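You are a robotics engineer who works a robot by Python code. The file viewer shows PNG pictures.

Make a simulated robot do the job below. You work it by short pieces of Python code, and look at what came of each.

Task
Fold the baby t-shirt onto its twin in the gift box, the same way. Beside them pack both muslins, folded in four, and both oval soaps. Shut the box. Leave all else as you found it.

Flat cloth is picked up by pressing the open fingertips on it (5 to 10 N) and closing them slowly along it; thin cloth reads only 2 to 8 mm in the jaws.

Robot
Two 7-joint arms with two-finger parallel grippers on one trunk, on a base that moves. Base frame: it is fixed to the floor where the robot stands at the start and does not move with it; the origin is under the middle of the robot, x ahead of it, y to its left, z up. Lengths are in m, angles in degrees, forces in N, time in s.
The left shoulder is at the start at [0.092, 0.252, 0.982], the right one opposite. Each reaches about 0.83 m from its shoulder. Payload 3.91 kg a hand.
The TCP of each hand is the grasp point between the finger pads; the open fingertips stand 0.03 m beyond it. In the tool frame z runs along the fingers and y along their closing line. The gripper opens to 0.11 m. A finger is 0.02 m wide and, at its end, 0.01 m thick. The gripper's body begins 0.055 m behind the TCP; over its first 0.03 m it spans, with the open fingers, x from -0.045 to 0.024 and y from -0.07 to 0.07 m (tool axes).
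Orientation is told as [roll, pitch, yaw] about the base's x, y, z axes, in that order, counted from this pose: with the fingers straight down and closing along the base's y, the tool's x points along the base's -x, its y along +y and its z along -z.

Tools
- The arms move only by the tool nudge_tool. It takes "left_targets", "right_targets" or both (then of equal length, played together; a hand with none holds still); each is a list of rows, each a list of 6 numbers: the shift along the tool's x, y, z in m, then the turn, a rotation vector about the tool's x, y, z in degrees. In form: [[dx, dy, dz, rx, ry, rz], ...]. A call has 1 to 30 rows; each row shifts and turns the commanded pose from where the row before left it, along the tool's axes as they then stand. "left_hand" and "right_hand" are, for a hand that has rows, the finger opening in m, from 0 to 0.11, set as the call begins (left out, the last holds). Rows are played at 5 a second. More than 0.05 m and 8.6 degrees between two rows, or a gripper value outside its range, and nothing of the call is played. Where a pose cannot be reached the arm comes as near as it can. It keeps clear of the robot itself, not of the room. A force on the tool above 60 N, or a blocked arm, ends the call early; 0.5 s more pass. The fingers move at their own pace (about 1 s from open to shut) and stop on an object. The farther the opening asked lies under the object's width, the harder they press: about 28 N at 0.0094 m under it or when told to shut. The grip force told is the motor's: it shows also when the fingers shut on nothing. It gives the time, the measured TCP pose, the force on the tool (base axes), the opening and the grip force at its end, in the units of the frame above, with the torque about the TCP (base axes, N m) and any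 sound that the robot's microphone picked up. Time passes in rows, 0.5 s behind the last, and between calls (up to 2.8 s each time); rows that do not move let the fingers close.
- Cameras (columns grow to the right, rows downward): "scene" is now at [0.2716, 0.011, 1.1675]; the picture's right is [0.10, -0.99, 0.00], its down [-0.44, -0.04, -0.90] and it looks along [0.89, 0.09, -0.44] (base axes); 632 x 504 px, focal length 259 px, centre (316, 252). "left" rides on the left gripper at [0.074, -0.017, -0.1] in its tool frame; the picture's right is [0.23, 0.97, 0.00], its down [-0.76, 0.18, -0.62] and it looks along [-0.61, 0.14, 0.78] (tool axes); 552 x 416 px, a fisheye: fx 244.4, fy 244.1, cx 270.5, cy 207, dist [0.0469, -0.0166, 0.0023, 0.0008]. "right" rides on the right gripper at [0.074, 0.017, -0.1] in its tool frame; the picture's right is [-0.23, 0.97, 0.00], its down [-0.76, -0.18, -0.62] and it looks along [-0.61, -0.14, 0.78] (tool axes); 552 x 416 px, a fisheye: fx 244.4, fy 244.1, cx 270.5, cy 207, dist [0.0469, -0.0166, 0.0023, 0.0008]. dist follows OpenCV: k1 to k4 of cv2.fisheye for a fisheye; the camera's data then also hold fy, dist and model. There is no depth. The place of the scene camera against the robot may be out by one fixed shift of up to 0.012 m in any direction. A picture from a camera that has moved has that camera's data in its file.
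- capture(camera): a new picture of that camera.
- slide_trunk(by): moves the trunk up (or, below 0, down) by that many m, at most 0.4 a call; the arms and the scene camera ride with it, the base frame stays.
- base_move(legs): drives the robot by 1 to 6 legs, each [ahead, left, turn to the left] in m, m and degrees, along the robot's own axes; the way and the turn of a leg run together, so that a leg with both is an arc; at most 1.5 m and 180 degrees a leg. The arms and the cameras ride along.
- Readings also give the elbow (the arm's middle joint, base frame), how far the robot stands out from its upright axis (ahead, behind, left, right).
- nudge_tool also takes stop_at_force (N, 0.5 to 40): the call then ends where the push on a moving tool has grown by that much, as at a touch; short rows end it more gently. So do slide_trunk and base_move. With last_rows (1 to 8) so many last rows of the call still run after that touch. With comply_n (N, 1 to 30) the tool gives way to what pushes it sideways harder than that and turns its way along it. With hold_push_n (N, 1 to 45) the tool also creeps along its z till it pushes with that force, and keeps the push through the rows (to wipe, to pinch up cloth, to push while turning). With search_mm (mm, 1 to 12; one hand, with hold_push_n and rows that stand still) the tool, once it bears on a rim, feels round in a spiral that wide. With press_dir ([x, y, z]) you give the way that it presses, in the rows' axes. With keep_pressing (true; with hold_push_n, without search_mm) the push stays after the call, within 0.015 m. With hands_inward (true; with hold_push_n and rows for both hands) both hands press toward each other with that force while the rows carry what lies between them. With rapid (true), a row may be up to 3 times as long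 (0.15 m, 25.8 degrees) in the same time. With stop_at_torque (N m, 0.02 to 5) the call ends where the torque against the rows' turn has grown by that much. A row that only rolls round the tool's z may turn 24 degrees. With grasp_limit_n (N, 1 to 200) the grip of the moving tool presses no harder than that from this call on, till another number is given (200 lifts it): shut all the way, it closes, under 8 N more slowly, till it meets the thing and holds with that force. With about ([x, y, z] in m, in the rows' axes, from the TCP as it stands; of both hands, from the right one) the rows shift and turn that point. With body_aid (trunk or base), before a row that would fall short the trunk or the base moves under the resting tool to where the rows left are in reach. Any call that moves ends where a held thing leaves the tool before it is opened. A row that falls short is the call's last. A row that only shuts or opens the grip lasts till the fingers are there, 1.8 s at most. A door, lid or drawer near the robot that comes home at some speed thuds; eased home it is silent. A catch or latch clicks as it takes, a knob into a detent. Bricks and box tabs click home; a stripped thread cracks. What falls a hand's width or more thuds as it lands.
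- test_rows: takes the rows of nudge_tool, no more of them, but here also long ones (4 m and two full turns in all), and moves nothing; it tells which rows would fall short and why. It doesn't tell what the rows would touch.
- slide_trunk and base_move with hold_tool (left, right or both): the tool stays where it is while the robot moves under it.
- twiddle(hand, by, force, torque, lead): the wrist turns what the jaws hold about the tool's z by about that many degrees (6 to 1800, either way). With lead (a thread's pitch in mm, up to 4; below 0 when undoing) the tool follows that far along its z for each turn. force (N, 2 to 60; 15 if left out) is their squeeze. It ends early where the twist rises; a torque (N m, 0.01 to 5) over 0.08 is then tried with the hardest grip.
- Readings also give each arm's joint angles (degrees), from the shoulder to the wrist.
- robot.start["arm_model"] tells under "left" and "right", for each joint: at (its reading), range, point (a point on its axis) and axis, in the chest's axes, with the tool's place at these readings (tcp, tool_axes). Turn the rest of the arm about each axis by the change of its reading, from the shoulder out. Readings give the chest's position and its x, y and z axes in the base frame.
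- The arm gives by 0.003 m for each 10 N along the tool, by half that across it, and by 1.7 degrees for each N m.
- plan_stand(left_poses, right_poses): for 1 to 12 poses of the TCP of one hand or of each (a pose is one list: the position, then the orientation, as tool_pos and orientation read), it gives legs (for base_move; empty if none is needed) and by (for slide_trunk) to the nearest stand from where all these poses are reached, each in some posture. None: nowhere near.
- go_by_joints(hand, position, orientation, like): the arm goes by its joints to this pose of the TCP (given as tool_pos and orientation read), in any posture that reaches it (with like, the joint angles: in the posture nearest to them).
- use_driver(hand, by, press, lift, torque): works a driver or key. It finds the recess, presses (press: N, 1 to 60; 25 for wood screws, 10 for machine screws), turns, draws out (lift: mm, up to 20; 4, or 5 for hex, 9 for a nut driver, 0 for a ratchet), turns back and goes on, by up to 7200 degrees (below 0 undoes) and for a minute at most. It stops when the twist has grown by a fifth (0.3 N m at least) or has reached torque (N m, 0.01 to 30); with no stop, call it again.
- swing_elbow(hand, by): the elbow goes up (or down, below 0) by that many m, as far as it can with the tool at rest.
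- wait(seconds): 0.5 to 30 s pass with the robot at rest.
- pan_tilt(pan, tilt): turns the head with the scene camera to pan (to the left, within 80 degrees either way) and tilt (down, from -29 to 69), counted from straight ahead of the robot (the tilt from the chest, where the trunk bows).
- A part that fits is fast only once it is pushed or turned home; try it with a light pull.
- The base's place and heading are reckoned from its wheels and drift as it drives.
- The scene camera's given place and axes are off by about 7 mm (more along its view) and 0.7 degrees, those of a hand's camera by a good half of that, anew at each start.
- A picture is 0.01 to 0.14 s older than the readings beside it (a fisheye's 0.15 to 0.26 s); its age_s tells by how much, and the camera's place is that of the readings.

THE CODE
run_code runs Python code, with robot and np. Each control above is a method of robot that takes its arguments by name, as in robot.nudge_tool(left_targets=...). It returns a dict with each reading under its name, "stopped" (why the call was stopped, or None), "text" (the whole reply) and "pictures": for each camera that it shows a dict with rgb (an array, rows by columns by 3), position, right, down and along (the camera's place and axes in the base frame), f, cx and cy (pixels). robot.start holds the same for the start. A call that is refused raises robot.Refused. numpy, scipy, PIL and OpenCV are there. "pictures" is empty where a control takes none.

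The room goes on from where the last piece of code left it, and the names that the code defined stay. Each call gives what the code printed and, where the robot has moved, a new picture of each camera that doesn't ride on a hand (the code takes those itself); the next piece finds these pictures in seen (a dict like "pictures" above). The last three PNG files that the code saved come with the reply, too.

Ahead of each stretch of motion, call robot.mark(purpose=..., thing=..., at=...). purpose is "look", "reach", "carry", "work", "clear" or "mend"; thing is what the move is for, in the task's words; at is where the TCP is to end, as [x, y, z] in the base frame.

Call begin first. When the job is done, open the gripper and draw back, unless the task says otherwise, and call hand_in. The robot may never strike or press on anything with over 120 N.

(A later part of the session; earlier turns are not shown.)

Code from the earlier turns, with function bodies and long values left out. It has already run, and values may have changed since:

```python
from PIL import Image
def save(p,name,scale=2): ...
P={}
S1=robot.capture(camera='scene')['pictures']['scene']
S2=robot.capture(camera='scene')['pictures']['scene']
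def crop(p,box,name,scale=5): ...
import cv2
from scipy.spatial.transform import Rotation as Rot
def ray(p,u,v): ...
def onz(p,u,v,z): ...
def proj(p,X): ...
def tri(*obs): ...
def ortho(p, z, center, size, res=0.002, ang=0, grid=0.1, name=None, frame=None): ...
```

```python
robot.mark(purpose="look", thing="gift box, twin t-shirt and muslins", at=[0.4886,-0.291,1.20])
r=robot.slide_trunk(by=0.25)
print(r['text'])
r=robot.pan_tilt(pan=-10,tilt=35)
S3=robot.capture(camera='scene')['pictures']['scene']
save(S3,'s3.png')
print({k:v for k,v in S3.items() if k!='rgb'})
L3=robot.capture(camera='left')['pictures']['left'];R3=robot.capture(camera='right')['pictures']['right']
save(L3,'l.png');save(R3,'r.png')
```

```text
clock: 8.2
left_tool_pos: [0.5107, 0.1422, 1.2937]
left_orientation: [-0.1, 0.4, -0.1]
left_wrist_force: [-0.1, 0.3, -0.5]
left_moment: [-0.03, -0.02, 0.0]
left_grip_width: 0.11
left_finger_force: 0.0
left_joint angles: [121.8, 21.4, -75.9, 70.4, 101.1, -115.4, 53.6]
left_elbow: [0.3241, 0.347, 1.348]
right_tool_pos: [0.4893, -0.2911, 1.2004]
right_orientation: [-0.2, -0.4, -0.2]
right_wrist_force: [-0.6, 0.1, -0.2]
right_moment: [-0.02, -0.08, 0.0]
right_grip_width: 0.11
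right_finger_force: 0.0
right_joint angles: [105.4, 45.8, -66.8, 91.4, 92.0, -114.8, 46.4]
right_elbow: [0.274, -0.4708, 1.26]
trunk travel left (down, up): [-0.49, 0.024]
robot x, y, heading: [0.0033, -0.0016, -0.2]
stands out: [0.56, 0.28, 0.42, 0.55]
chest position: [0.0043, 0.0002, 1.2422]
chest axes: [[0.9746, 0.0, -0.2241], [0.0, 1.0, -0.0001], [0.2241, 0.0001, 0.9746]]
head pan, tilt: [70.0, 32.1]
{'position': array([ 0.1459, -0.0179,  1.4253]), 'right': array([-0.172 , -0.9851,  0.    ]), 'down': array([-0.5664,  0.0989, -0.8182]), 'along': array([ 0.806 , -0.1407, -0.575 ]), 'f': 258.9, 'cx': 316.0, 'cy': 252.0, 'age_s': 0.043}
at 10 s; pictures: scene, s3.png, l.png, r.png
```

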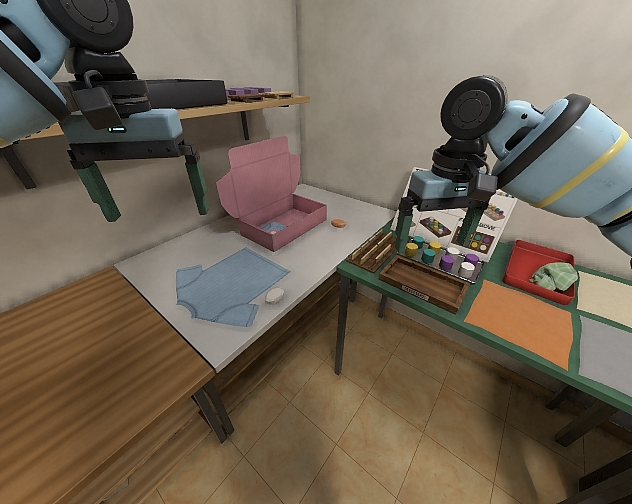

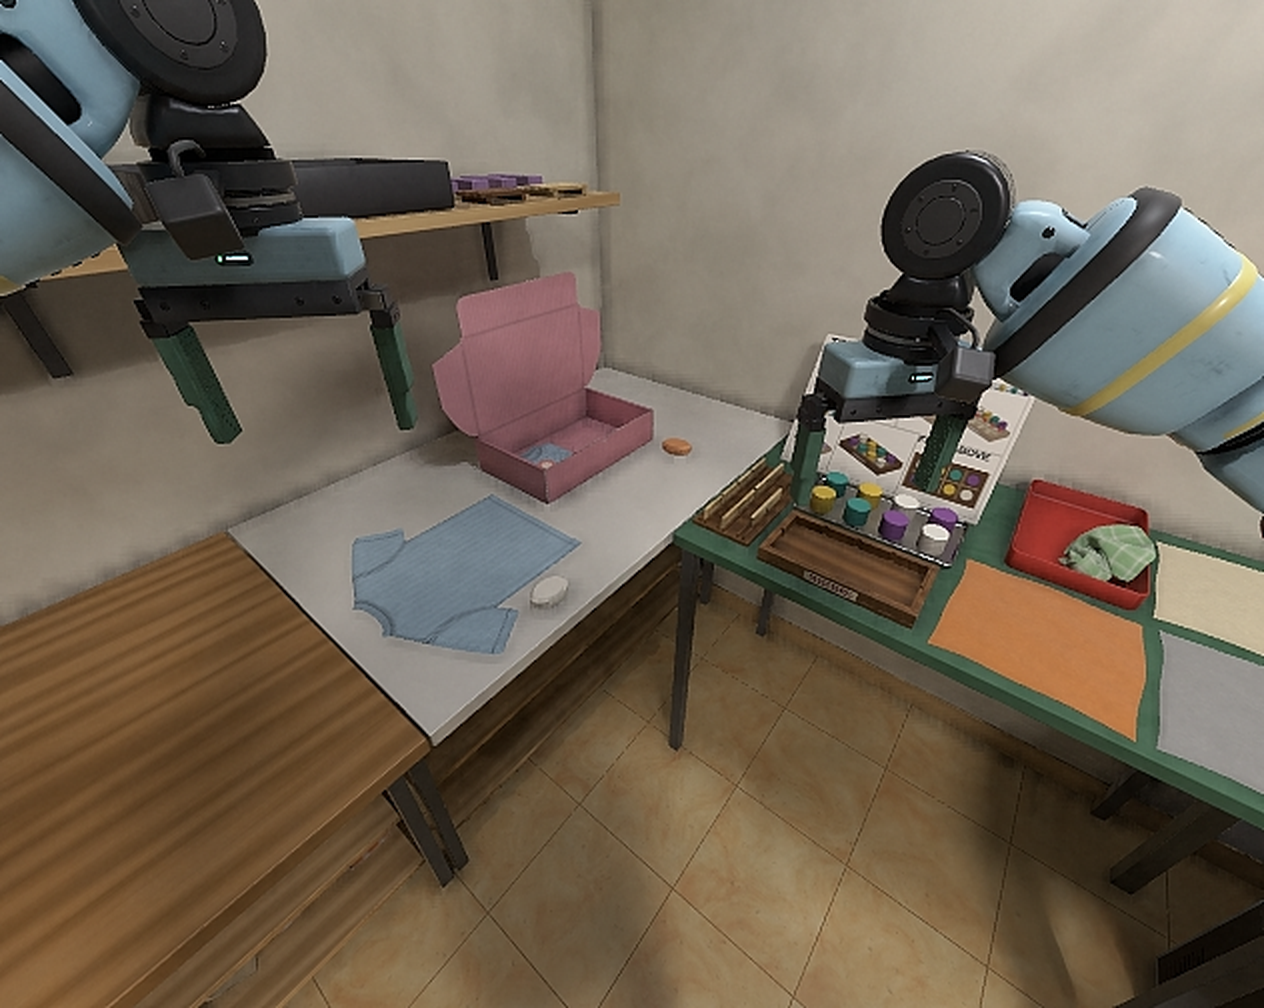

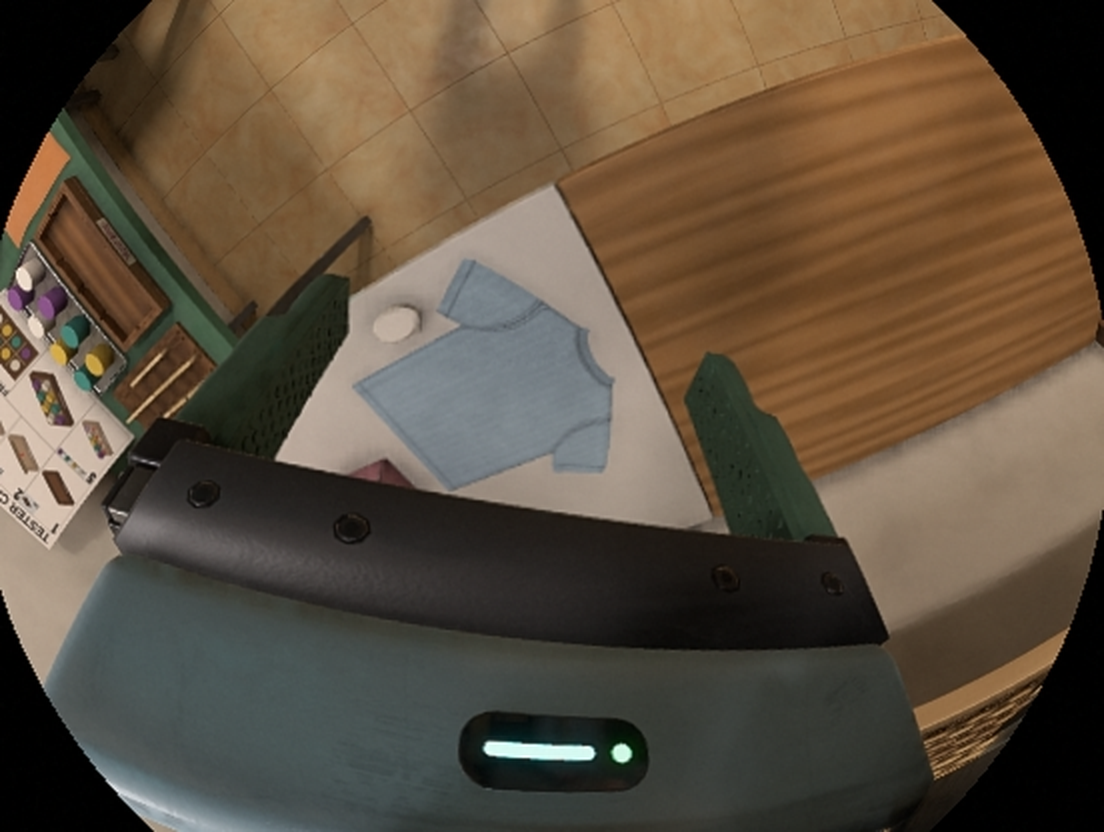

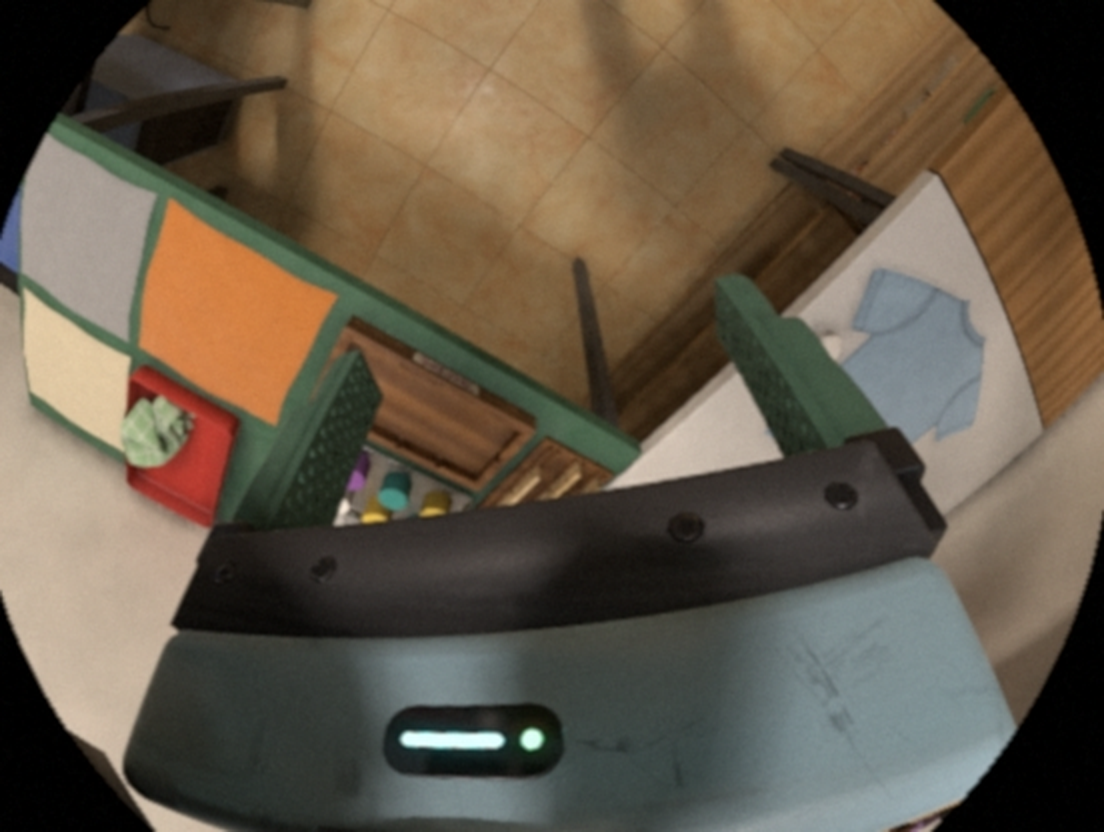

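```python
def avgcap(c,n=6):
    ps=[robot.capture(camera=c)['pictures'][c] for _ in range(n)]
    p=dict(ps[-1]); p['rgb']=np.mean([q['rgb'].astype(float) for q in ps],0).round().astype(np.uint8); return p
S3=avgcap('scene')
crop(S3,(205,125,365,265),'c1.png',7)
crop(S3,(440,225,632,405),'c2.png',6)
crop(S3,(235,195,315,255),'c3.png',14)
```

```text
at 10 s; pictures: c1.png, c2.png, c3.png
```

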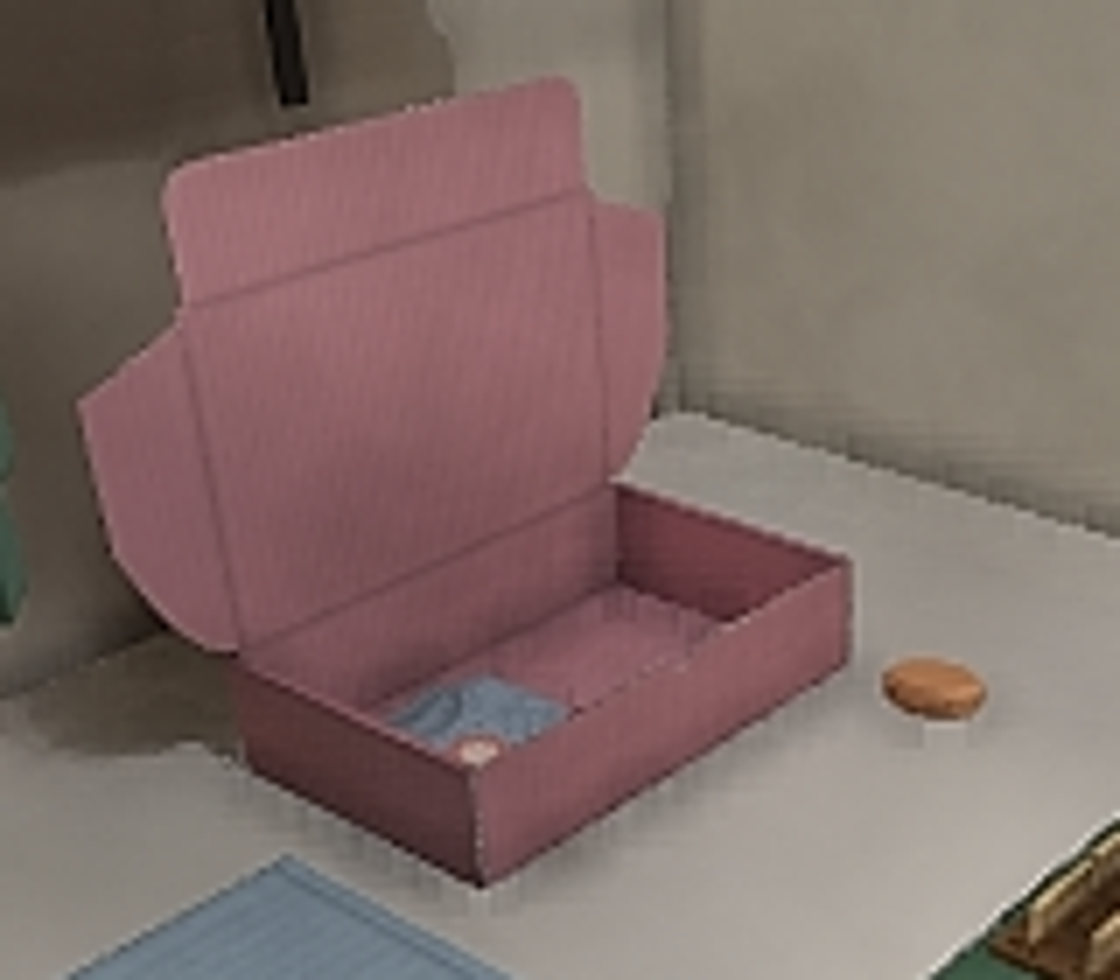

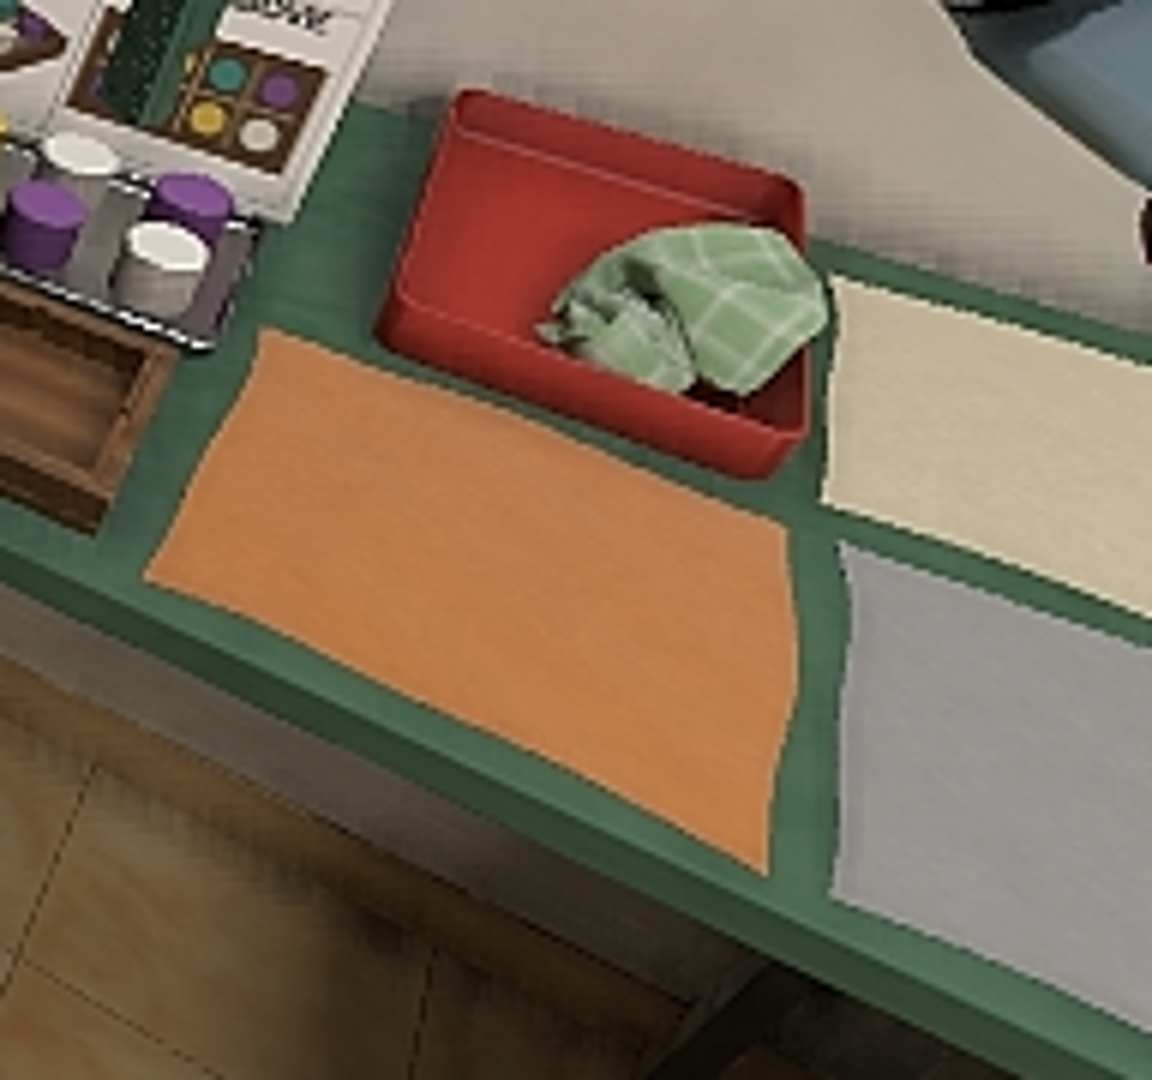

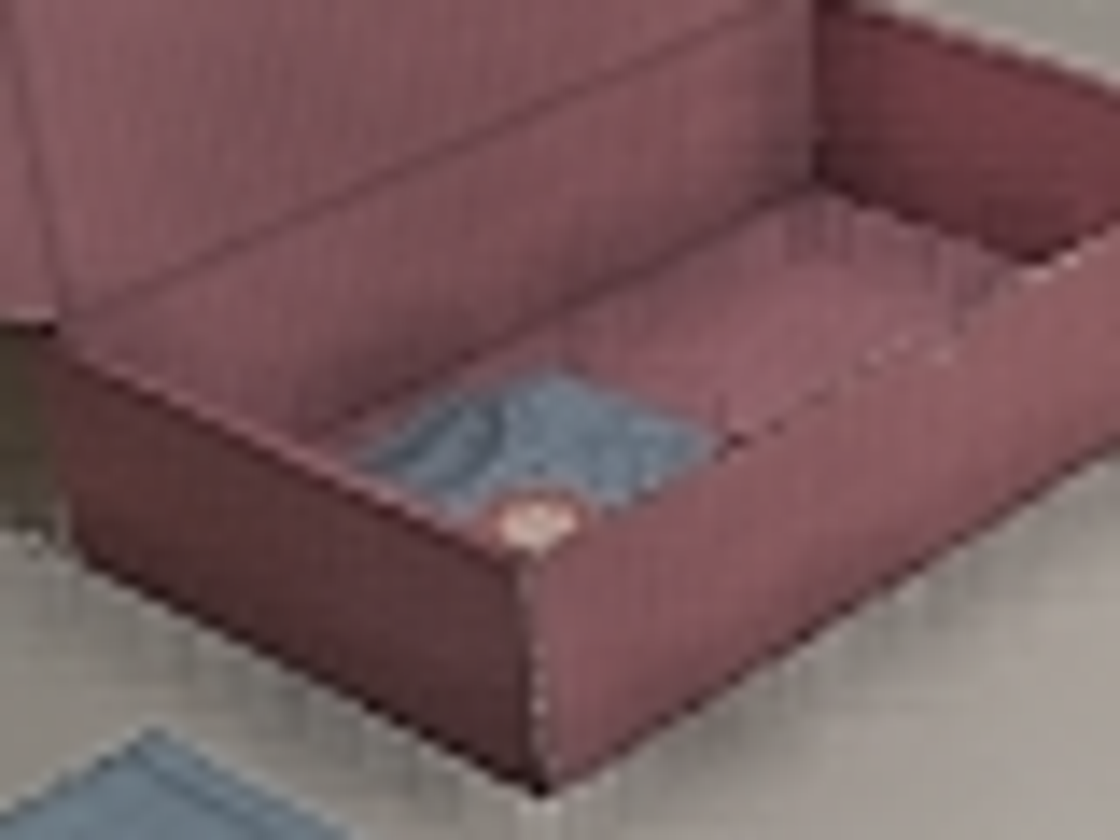

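```python
robot.mark(purpose="look", thing="muslins", at=[0.4893,-0.2911,1.20])
r=robot.pan_tilt(pan=-80,tilt=35)
S4=avgcap('scene'); save(S4,'s4.png')
```

```text
at 12 s; pictures: scene, s4.png
```

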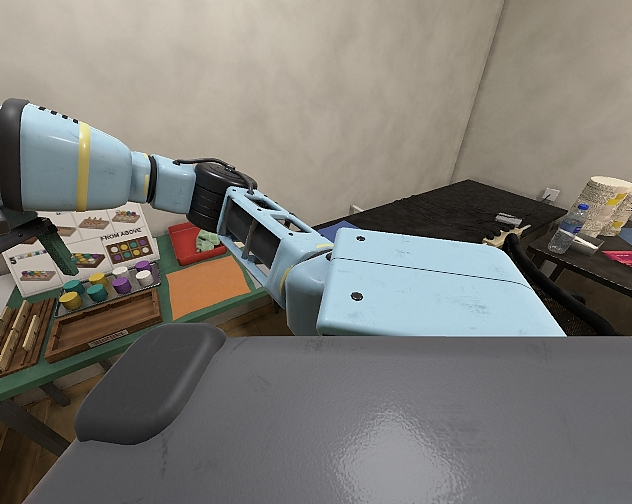

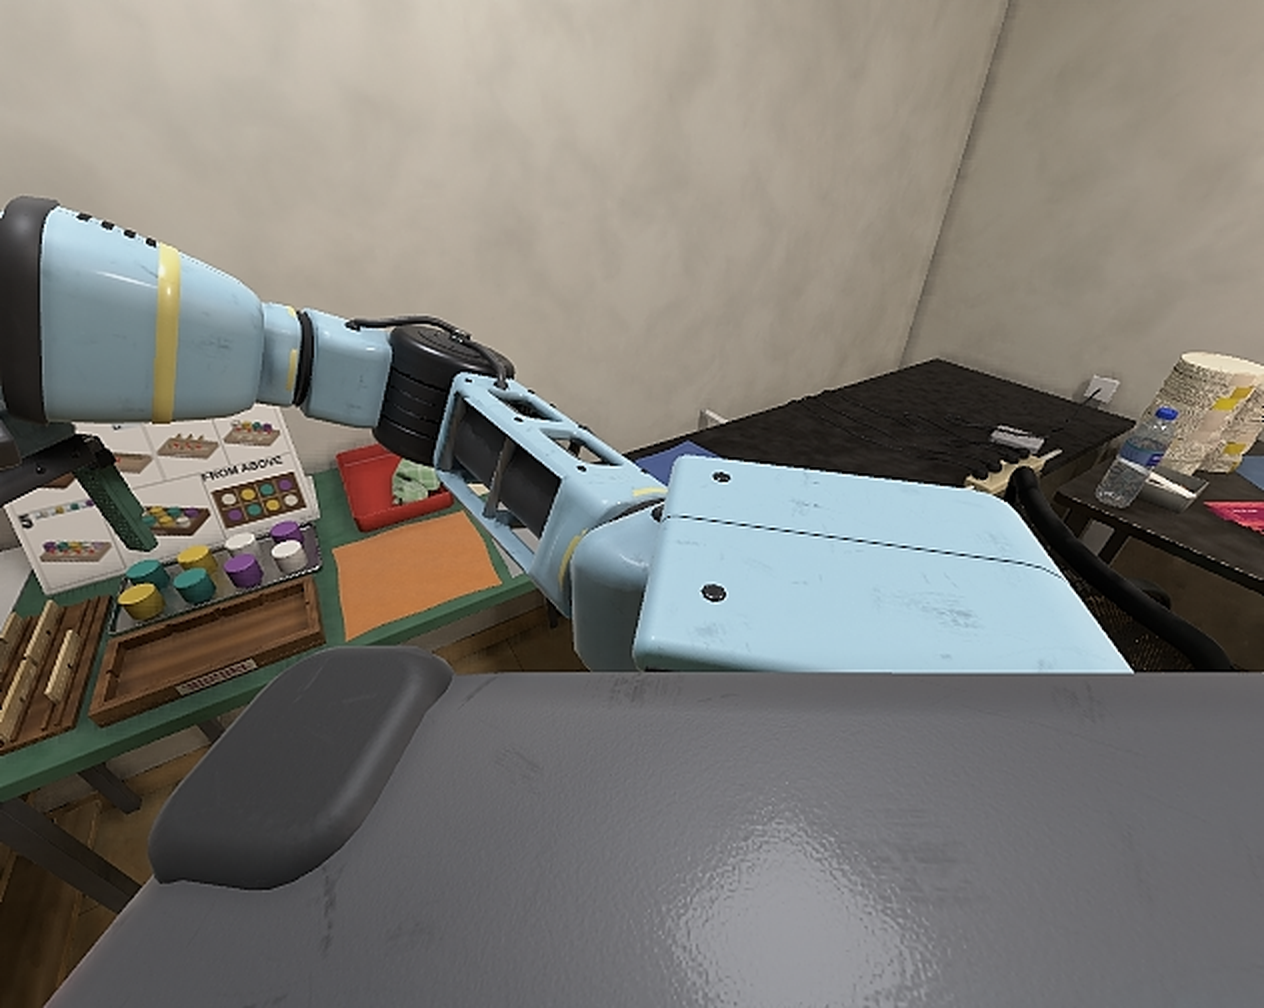

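```python
r=robot.pan_tilt(pan=72,tilt=25)
S5=avgcap('scene'); save(S5,'s5.png')
```

```text
at 15 s; pictures: scene, s5.png
```

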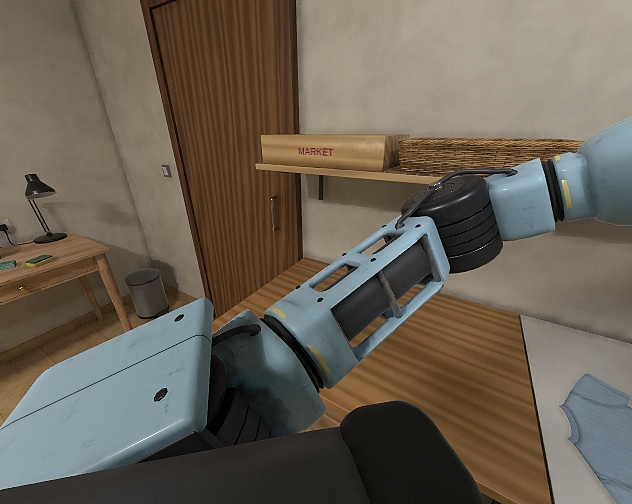

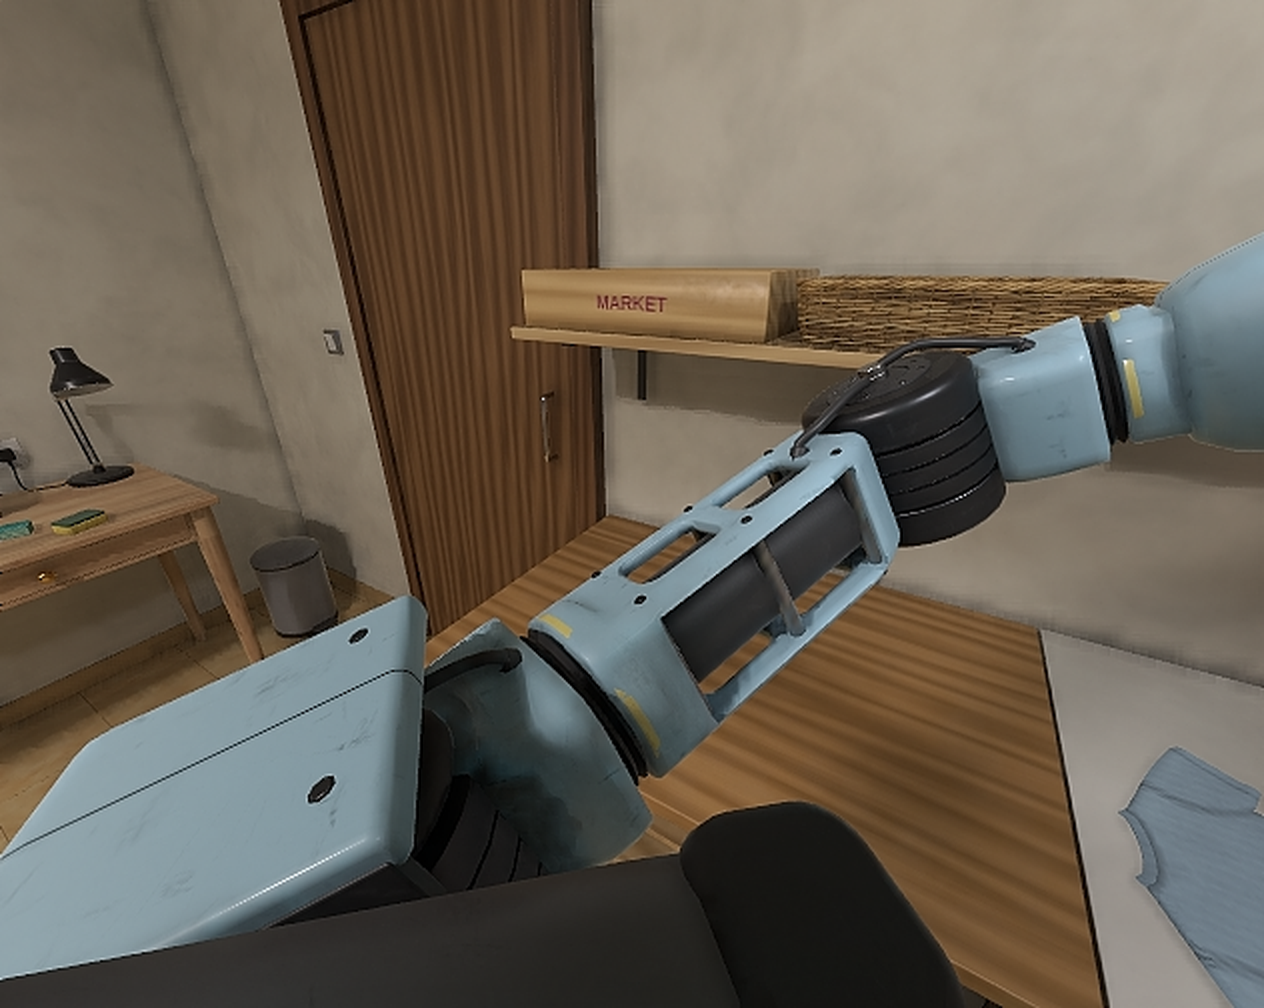

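```python
def cropg(p,box,name,scale=5,gam=0.6):
    a=(255*(p['rgb']/255.)**gam).astype(np.uint8)
    im=Image.fromarray(a).crop(box)
    im=im.resize((int(im.width*scale),int(im.height*scale)),Image.BICUBIC); im.save(name)
cropg(P['scene'],(0,260,460,504),'c1.png',3)
cropg(S4,(300,150,632,340),'c2.png',4,0.7)
cropg(R3,(0,30,200,280),'c3.png',4,0.9)
```

```text
at 15 s; pictures: c1.png, c2.png, c3.png
```

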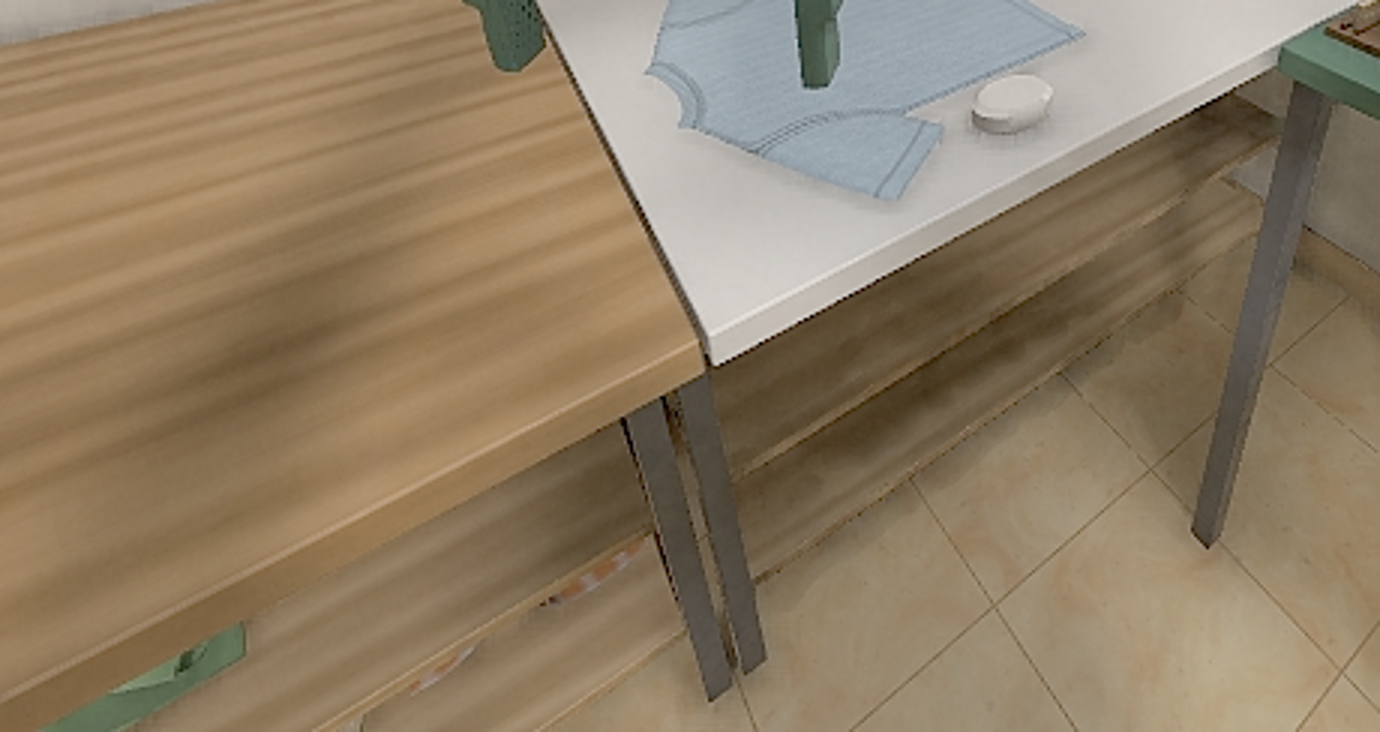

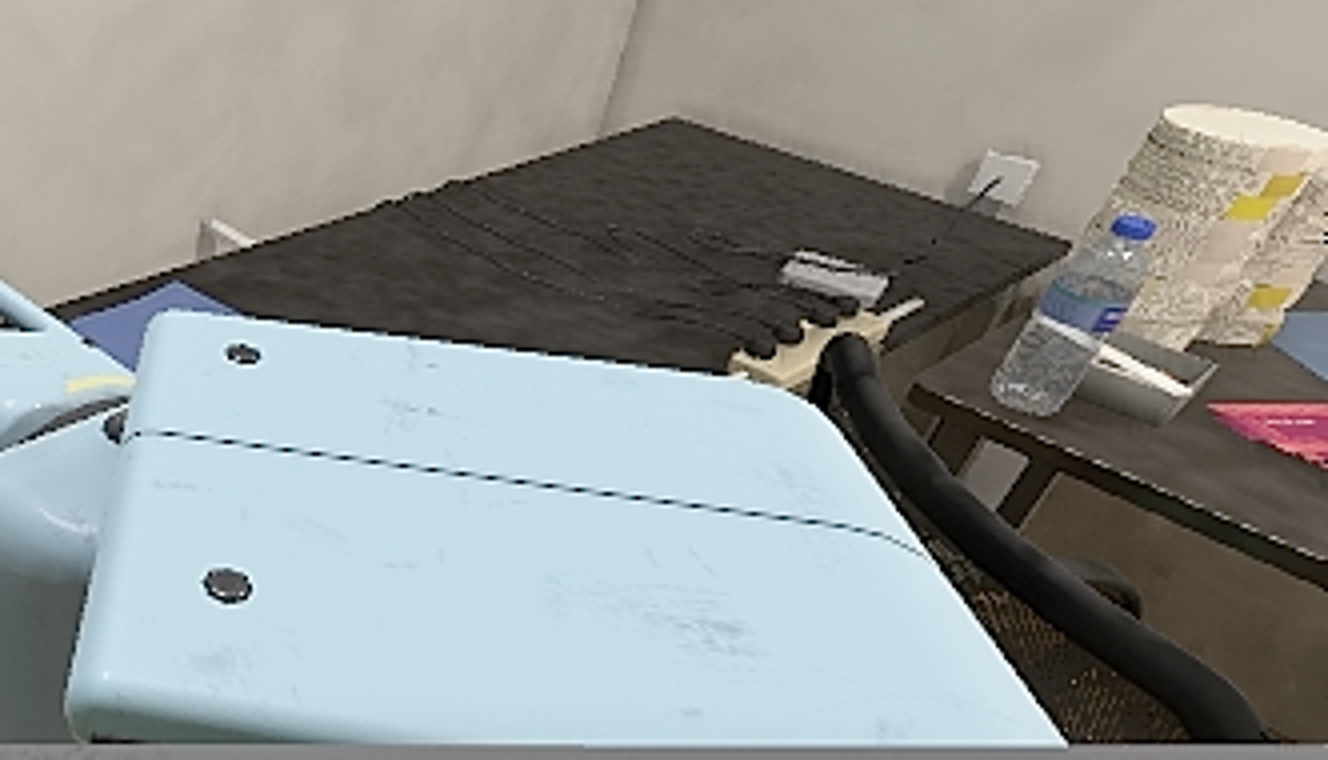

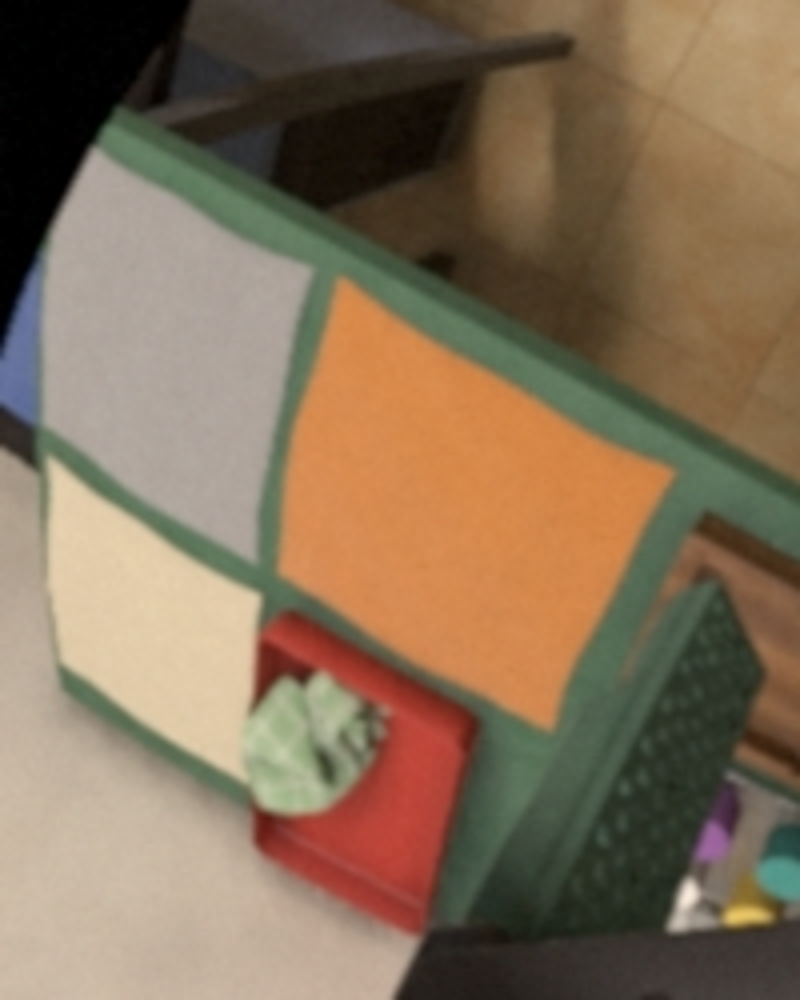

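```python
S0=P['scene']
# features in S0 (crop c2: origin 270,110 scale 6) and S3 (crop origin 205,125 scale 7)
def a(x,y): return (S0,270+x/6-0.5,110+y/6-0.5)
def b(x,y): return (S3,205+x/7-0.5,125+y/7-0.5)
F=dict(FLb=(a(435,835),b(482,886)),FLt=(a(437,700),b(474,768)),FRb=(a(843,699),b(851,661)),FRt=(a(862,580),b(851,558)),
 BLb=(a(211,718),b(249,768)),BLt=(a(205,597),b(232,657)),BRt=(a(608,516),b(612,481)),lidL=(a(220,228),b(185,308)),lidR=(a(625,203),b(586,188)),
 wingL=(a(108,296),b(79,403)),wingR=(a(695,250),b(662,213)),tipL=(a(228,84),b(170,172)),tipR=(a(625,84),b(572,78)),soap=(a(945,722),b(935,688)))
TH=np.radians(42.5)
def toW(X): 
    c,s=np.cos(TH),np.sin(TH); X=np.asarray(X); return np.array([c*X[0]+s*X[1],-s*X[0]+c*X[1],X[2]])
for k,v in F.items():
    X,e=tri(*v); print(k,toW(X),e)
print('shelf corner',[ (toW(X),e) for X,e in [tri((S0,409.5,76.5),(S3,309.5,99.5))]])
print('table FL',[ (toW(X),e) for X,e in [tri((S0,237.5,373),(S3,215.5,368),(L3,277.5,91.5))]])
print('table BL',[ (toW(X),e) for X,e in [tri((S3,114.5,264.5),(S5,520,314.5),(S2,509,215.5),(L3,355,260))]])
print('green',[ (toW(X),e) for X,e in [tri((S0,426.5,276),(S3,336.5,266.5))]])
print('hem near',[ (toW(X),e) for X,e in [tri((S0,361,270.7),(S3,290,271.5),(L3,176.5,192))]])
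print('hem far',[ (toW(X),e) for X,e in [tri((S0,308.3,240.7),(S3,245.7,247),(L3,225,244.5))]])
ortho(S3,0.80,(0.85,-0.2),(1.9,1.3),res=0.0015,ang=42.5,name='o1.png');
ortho(L3,0.80,(0.85,0.15),(0.7,0.7),res=0.0007,ang=42.5,name='o2.png',grid=0.05);
```

```text
FLb [ 0.7889 -0.7174  0.7955] [0.0014, 0.0014]
FLt [ 0.801  -0.7289  0.8693] [0.0012, 0.0012]
FRb [ 0.7812 -1.0873  0.7968] [0.0001, 0.0001]
FRt [ 0.7773 -1.0792  0.8828] [0.0002, 0.0002]
BLb [ 1.0097 -0.7179  0.7975] [0.0003, 0.0003]
BLt [ 1.0094 -0.7181  0.8802] [0.0022, 0.0022]
BRt [ 1.0087 -1.0872  0.8793] [0.0019, 0.0019]
lidL [ 1.0112 -0.7343  1.0991] [0.0013, 0.0013]
lidR [ 1.0011 -1.0677  1.1021] [0.0007, 0.0007]
wingL [ 1.0069 -0.6527  1.0672] [0.0005, 0.0005]
wingR [ 1.0049 -1.1518  1.0673] [0.0012, 0.0012]
tipL [ 1.0054 -0.7372  1.1746] [0.0012, 0.0012]
tipR [ 0.9962 -1.0536  1.1759] [0.0006, 0.0006]
soap [ 0.6956 -1.0691  0.8106] [0.0, 0.0]
shelf corner [(array([ 0.8849, -1.0926,  1.324 ]), [0.0003, 0.0003])]
table FL [(array([ 0.5184, -0.2475,  0.8086]), [0.0017, 0.0021, 0.0004])]
table BL [(array([ 1.2289, -0.2689,  0.794 ]), [0.0024, 0.0033, 0.0048, 0.0078])]
green [(array([ 0.5259, -0.805 ,  0.7839]), [0.0002, 0.0002])]
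hem near [(array([ 0.6153, -0.6348,  0.8227]), [0.0051, 0.0025, 0.0061])]
hem far [(array([ 0.8726, -0.6435,  0.8183]), [0.0048, 0.0035, 0.0053])]
at 15 s; pictures: o1.png, o2.png
```

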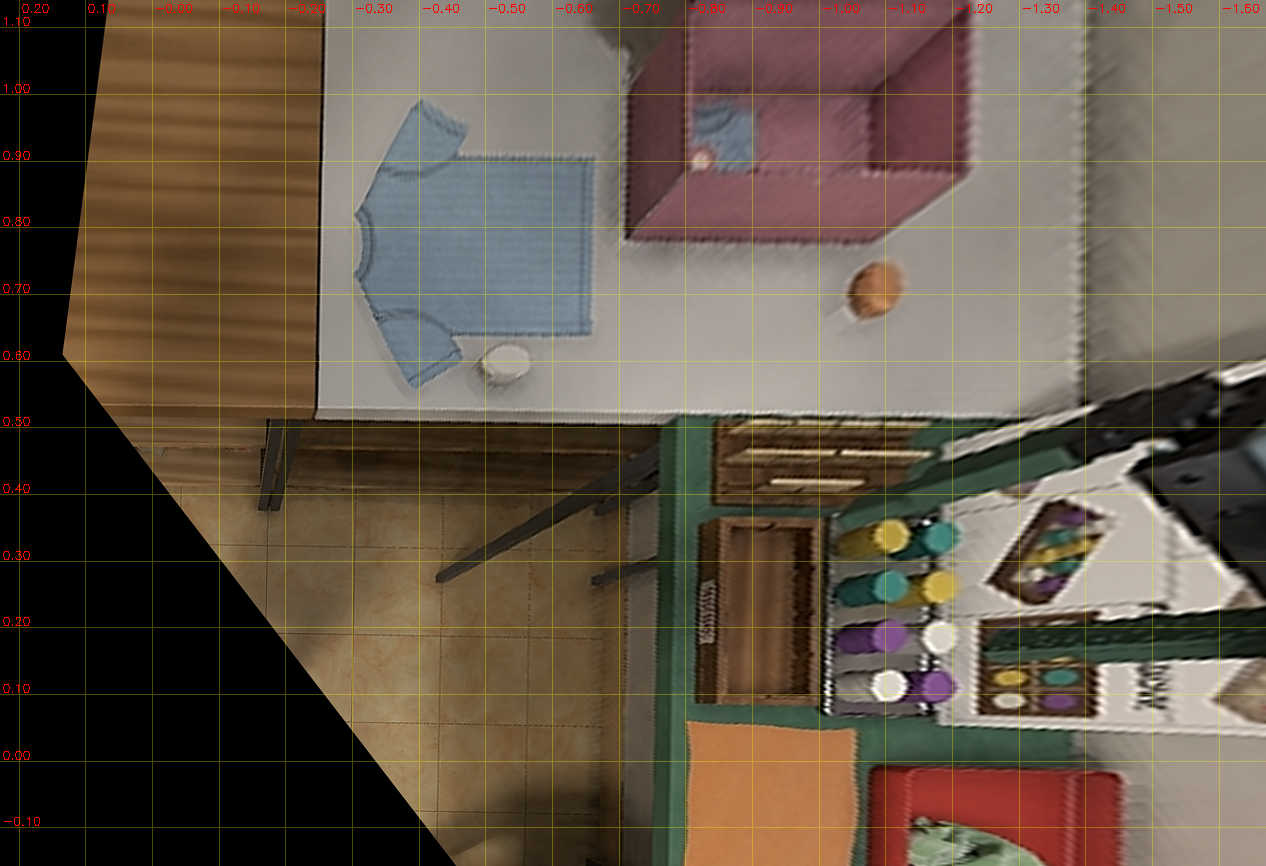

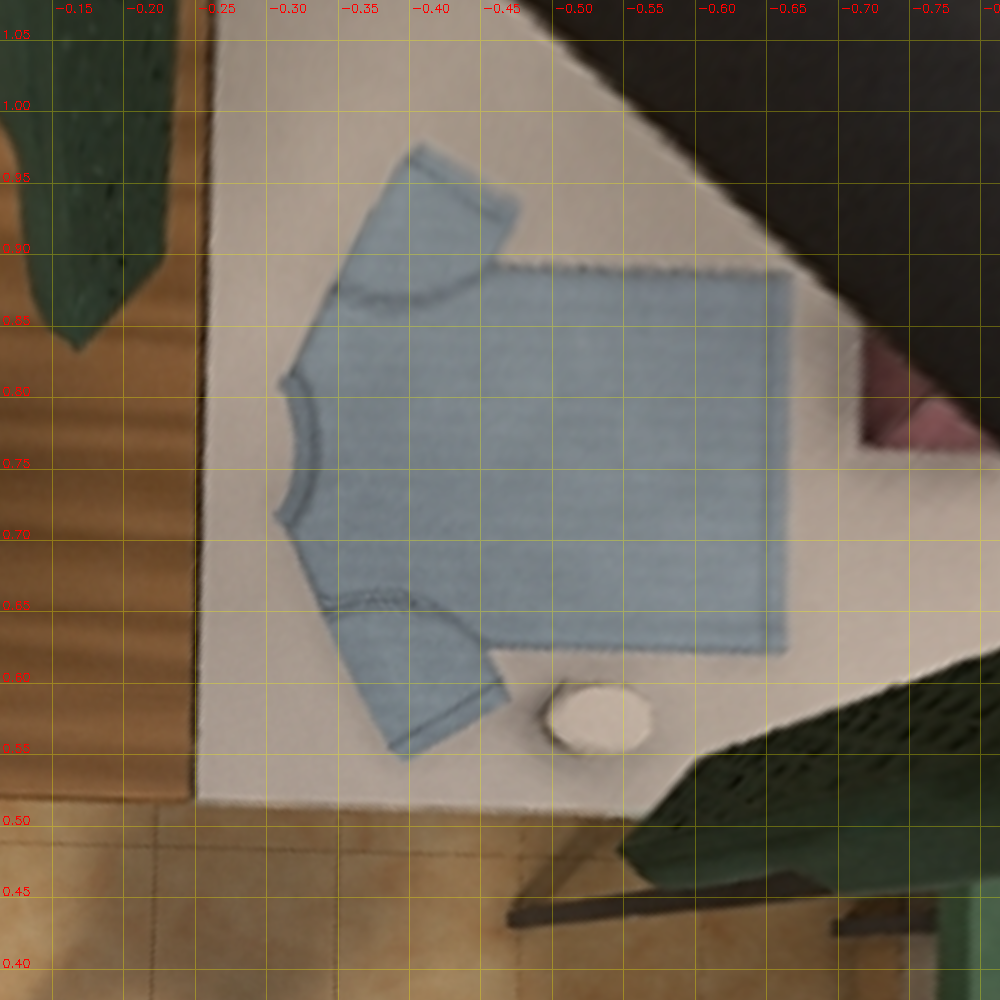

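```python
TH=np.radians(41.8)
def Rz(a): return Rot.from_euler('z',a).as_matrix()
def toW(X): return np.asarray(X,float)@Rz(TH)
def toB(X): return np.asarray(X,float)@Rz(TH).T
R0=np.diag([-1.,1,-1])
def RofO(o): return Rot.from_euler('xyz',o,degrees=True).as_matrix()@R0
def OofR(R): return Rot.from_matrix(R@R0.T).as_euler('xyz',degrees=True)
def poseB(pw,ow): 
    return list(map(float,toB(pw)))+list(map(float,OofR(Rz(TH)@RofO(ow))))
def stand(L=None,R=None):
    kw={}
    if L: kw['left_poses']=[poseB(*p) for p in L]
    if R: kw['right_poses']=[poseB(*p) for p in R]
    r=robot.plan_stand(**kw); 
    return r
r=stand([((0.97,-0.40,0.83),(0,0,0)),((0.57,-0.40,0.83),(0,0,0))],[((0.89,-0.63,0.83),(0,0,0)),((0.65,-0.63,0.83),(0,0,0))])
print({k:v for k,v in r.items() if k!='pictures'})
for pw,ow in [((0.95,-0.81,0.85),(0,0,0)),((0.92,-1.0,0.85),(0,0,0)),((0.70,-1.06,0.83),(0,0,0)),((1.0,-1.17,1.0),(0,-45,-30))]:
    print(pw,stand(None,[(pw,ow)])['text'])
print(stand([((0.95,-0.68,1.0),(0,-45,-30))],[((0.95,-1.12,1.0),(0,-45,-30))])['text'])
```

```text
{'stopped': None, 'text': 'legs: [[0.525, 0.0, 0.0], [0.0, 0.0, 15.0]]\nby: -0.1', 'legs': [[0.525, 0.0, 0.0], [0.0, 0.0, 15.0]], 'by': -0.1}
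(0.95, -0.81, 0.85) legs: [[0.6, 0.0, 0.0], [0.0, 0.0, 30.0]]
by: -0.1
(0.92, -1.0, 0.85) legs: [[0.675, -0.075, 0.0], [0.0, 0.0, 30.0]]
by: -0.1
(0.7, -1.06, 0.83) legs: [[0.6, -0.075, 0.0], [0.0, 0.0, 15.0]]
by: -0.1
(1.0, -1.17, 1.0) legs: [[0.675, -0.075, 0.0], [0.0, 0.0, 60.0]]
by: 0.0
legs: [[0.675, -0.075, 0.0], [0.0, 0.0, 30.0]]
by: 0.0
at 15 s; pictures: scene
```

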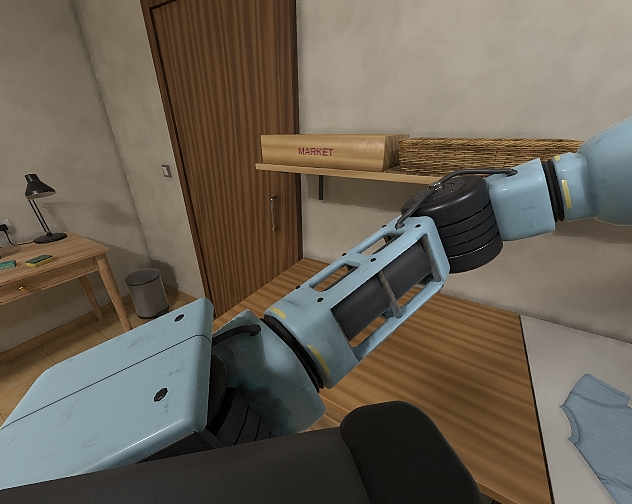

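```python
from scipy.optimize import least_squares
AM=robot.start['arm_model']
def rotm(ax,t):
    ax=np.asarray(ax,float);ax=ax/np.linalg.norm(ax);K=np.array([[0,-ax[2],ax[1]],[ax[2],0,-ax[0]],[-ax[1],ax[0],0]])
    return np.eye(3)+np.sin(t)*K+(1-np.cos(t))*K@K
def fkc(h,q):
    m=AM[h];R=np.eye(3);t=np.zeros(3);pts=[];axs=[]
    for i in range(7):
        p=np.array(m['point'][i]);pts.append(R@p+t);axs.append(R@np.array(m['axis'][i]))
        Ri=rotm(m['axis'][i],np.radians(q[i]-m['at'][i]))
        t=t+R@(p-Ri@p);R=R@Ri
    return R@np.array(m['tcp'])+t,R@np.array(m['tool_axes']).T,np.array(pts),np.array(axs)
def chest(rd): return np.array(rd['chest position']),np.array(rd['chest axes']).T
c,C=chest(r0:=robot.start)
for h in['left','right']:
    p,R,pts,_=fkc(h,r0[h+'_joint angles']);print(c+C@p,OofR(C@R),r0[h+'_tool_pos']);print(c+pts@C.T)
    print(np.linalg.norm(pts[3]-pts[1]),np.linalg.norm(pts[5]-pts[3]),np.linalg.norm(p-pts[5]))
def ik(h,c,C,p,R,q0,it=80):
    lo,hi=np.array(AM[h]['range']).T;q=np.clip(np.array(q0,float),lo+2,hi-2);pt=C.T@(np.array(p)-c);Rt=C.T@R
    for _ in range(it):
        pp,RR,pts,axs=fkc(h,q);e=np.r_[pt-pp,0.3*Rot.from_matrix(Rt@RR.T).as_rotvec()]
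        if np.linalg.norm(e)<3e-4:break
        J=np.vstack([np.cross(axs,pp-pts).T,0.3*axs.T]);act=np.ones(7)
        for _ in range(3):
            Ja=J*act;dq=np.degrees(Ja.T@np.linalg.solve(Ja@Ja.T+4e-4*np.eye(6),e))
            bad=((q+dq<lo+2)&(q<=lo+2.01))|((q+dq>hi-2)&(q>=hi-2.01))
            if not bad.any():break
            act[bad]=0
        dq*=min(1,15/max(1e-9,np.abs(dq).max()));q=np.clip(q+dq,lo+2,hi-2)
    pp,RR,pts,axs=fkc(h,q)
    return q,np.linalg.norm(pt-pp),np.degrees(np.linalg.norm(Rot.from_matrix(Rt@RR.T).as_rotvec())),c+pts@C.T
def chest_at(bx,by,hd,z):
    pit=np.interp(z,[0.75,0.9937,1.2422],[56,36.7,12.95]);x=np.interp(z,[0.75,0.9937,1.2422],[0.12,0.0723,0.001])
    Rb=Rz(np.radians(hd));return np.array([bx,by,0])+Rb@np.array([x,0,z]),Rb@rotm([0,1,0],np.radians(pit))
for z in[0.9,0.99,1.1,1.2]:
  c,C=chest_at(0,0,0,z)
  for pit in[0,-20,-40]:
    ok=[]
    for x in np.arange(0.25,0.96,0.025):
        q,ep,er,pts=ik('right',c,C,(x,-0.2,0.83),RofO((0,pit,0)),AM['right']['at'])
        if ep<0.002 and er<1: ok.append(x)
    print(z,pit,round(min(ok),3),round(max(ok),3))
```

```text
[0.5094 0.1419 1.0451] [-0.2095  0.212  -0.0757] [0.5093, 0.1422, 1.0454]
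[[0.0915 0.182  0.9817]
 [0.0915 0.252  0.9817]
 [0.1654 0.3011 1.0276]
 [0.3503 0.3898 1.1421]
 [0.4162 0.3212 1.181 ]
 [0.51   0.1425 1.235 ]
 [0.5098 0.1423 1.18  ]]
0.33414996710414246 0.30871064121600994 0.18994436027810355
[ 0.4887 -0.2909  0.9522] [-0.2049 -0.3524 -0.1777] [0.4886, -0.291, 0.9526]
[[ 0.0915 -0.182   0.9817]
 [ 0.0915 -0.252   0.9817]
 [ 0.1419 -0.3346  1.0065]
 [ 0.2828 -0.5104  1.0726]
 [ 0.3628 -0.4527  1.1014]
 [ 0.4875 -0.2902  1.1422]
 [ 0.4879 -0.2904  1.0872]]
0.334098877873328 0.3086162836725968 0.19000328943986675
0.9 0 0.35 0.725
0.9 -20 0.4 0.8
0.9 -40 0.475 0.85
0.99 0 0.35 0.725
0.99 -20 0.425 0.775
0.99 -40 0.475 0.85
1.1 0 0.325 0.675
1.1 -20 0.375 0.75
1.1 -40 0.425 0.8
1.2 0 0.25 0.65
1.2 -20 0.3 0.7
1.2 -40 0.3 0.75
at 15 s; pictures: none, as the robot has not moved
```

```python
robot.mark(purpose="look", thing="floor before the table with the baby t-shirt", at=[0.4893,-0.2911,1.20])
r=robot.pan_tilt(pan=0,tilt=69)
S6=avgcap('scene'); save(S6,'s6.png')
print({k:v for k,v in S6.items() if k!='rgb'})
ortho(S6,0.0,(0.4,0),(2.0,1.6),res=0.002,ang=0,name='o1.png');
```

```text
{'position': array([ 0.1063, -0.    ,  1.3747]), 'right': array([-0.0002, -1.    ,  0.    ]), 'down': array([-0.9313,  0.0002, -0.3642]), 'along': array([ 0.3642, -0.0001, -0.9313]), 'f': 258.9, 'cx': 316.0, 'cy': 252.0, 'age_s': 0.038}
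at 17 s; pictures: scene, s6.png, o1.png
```

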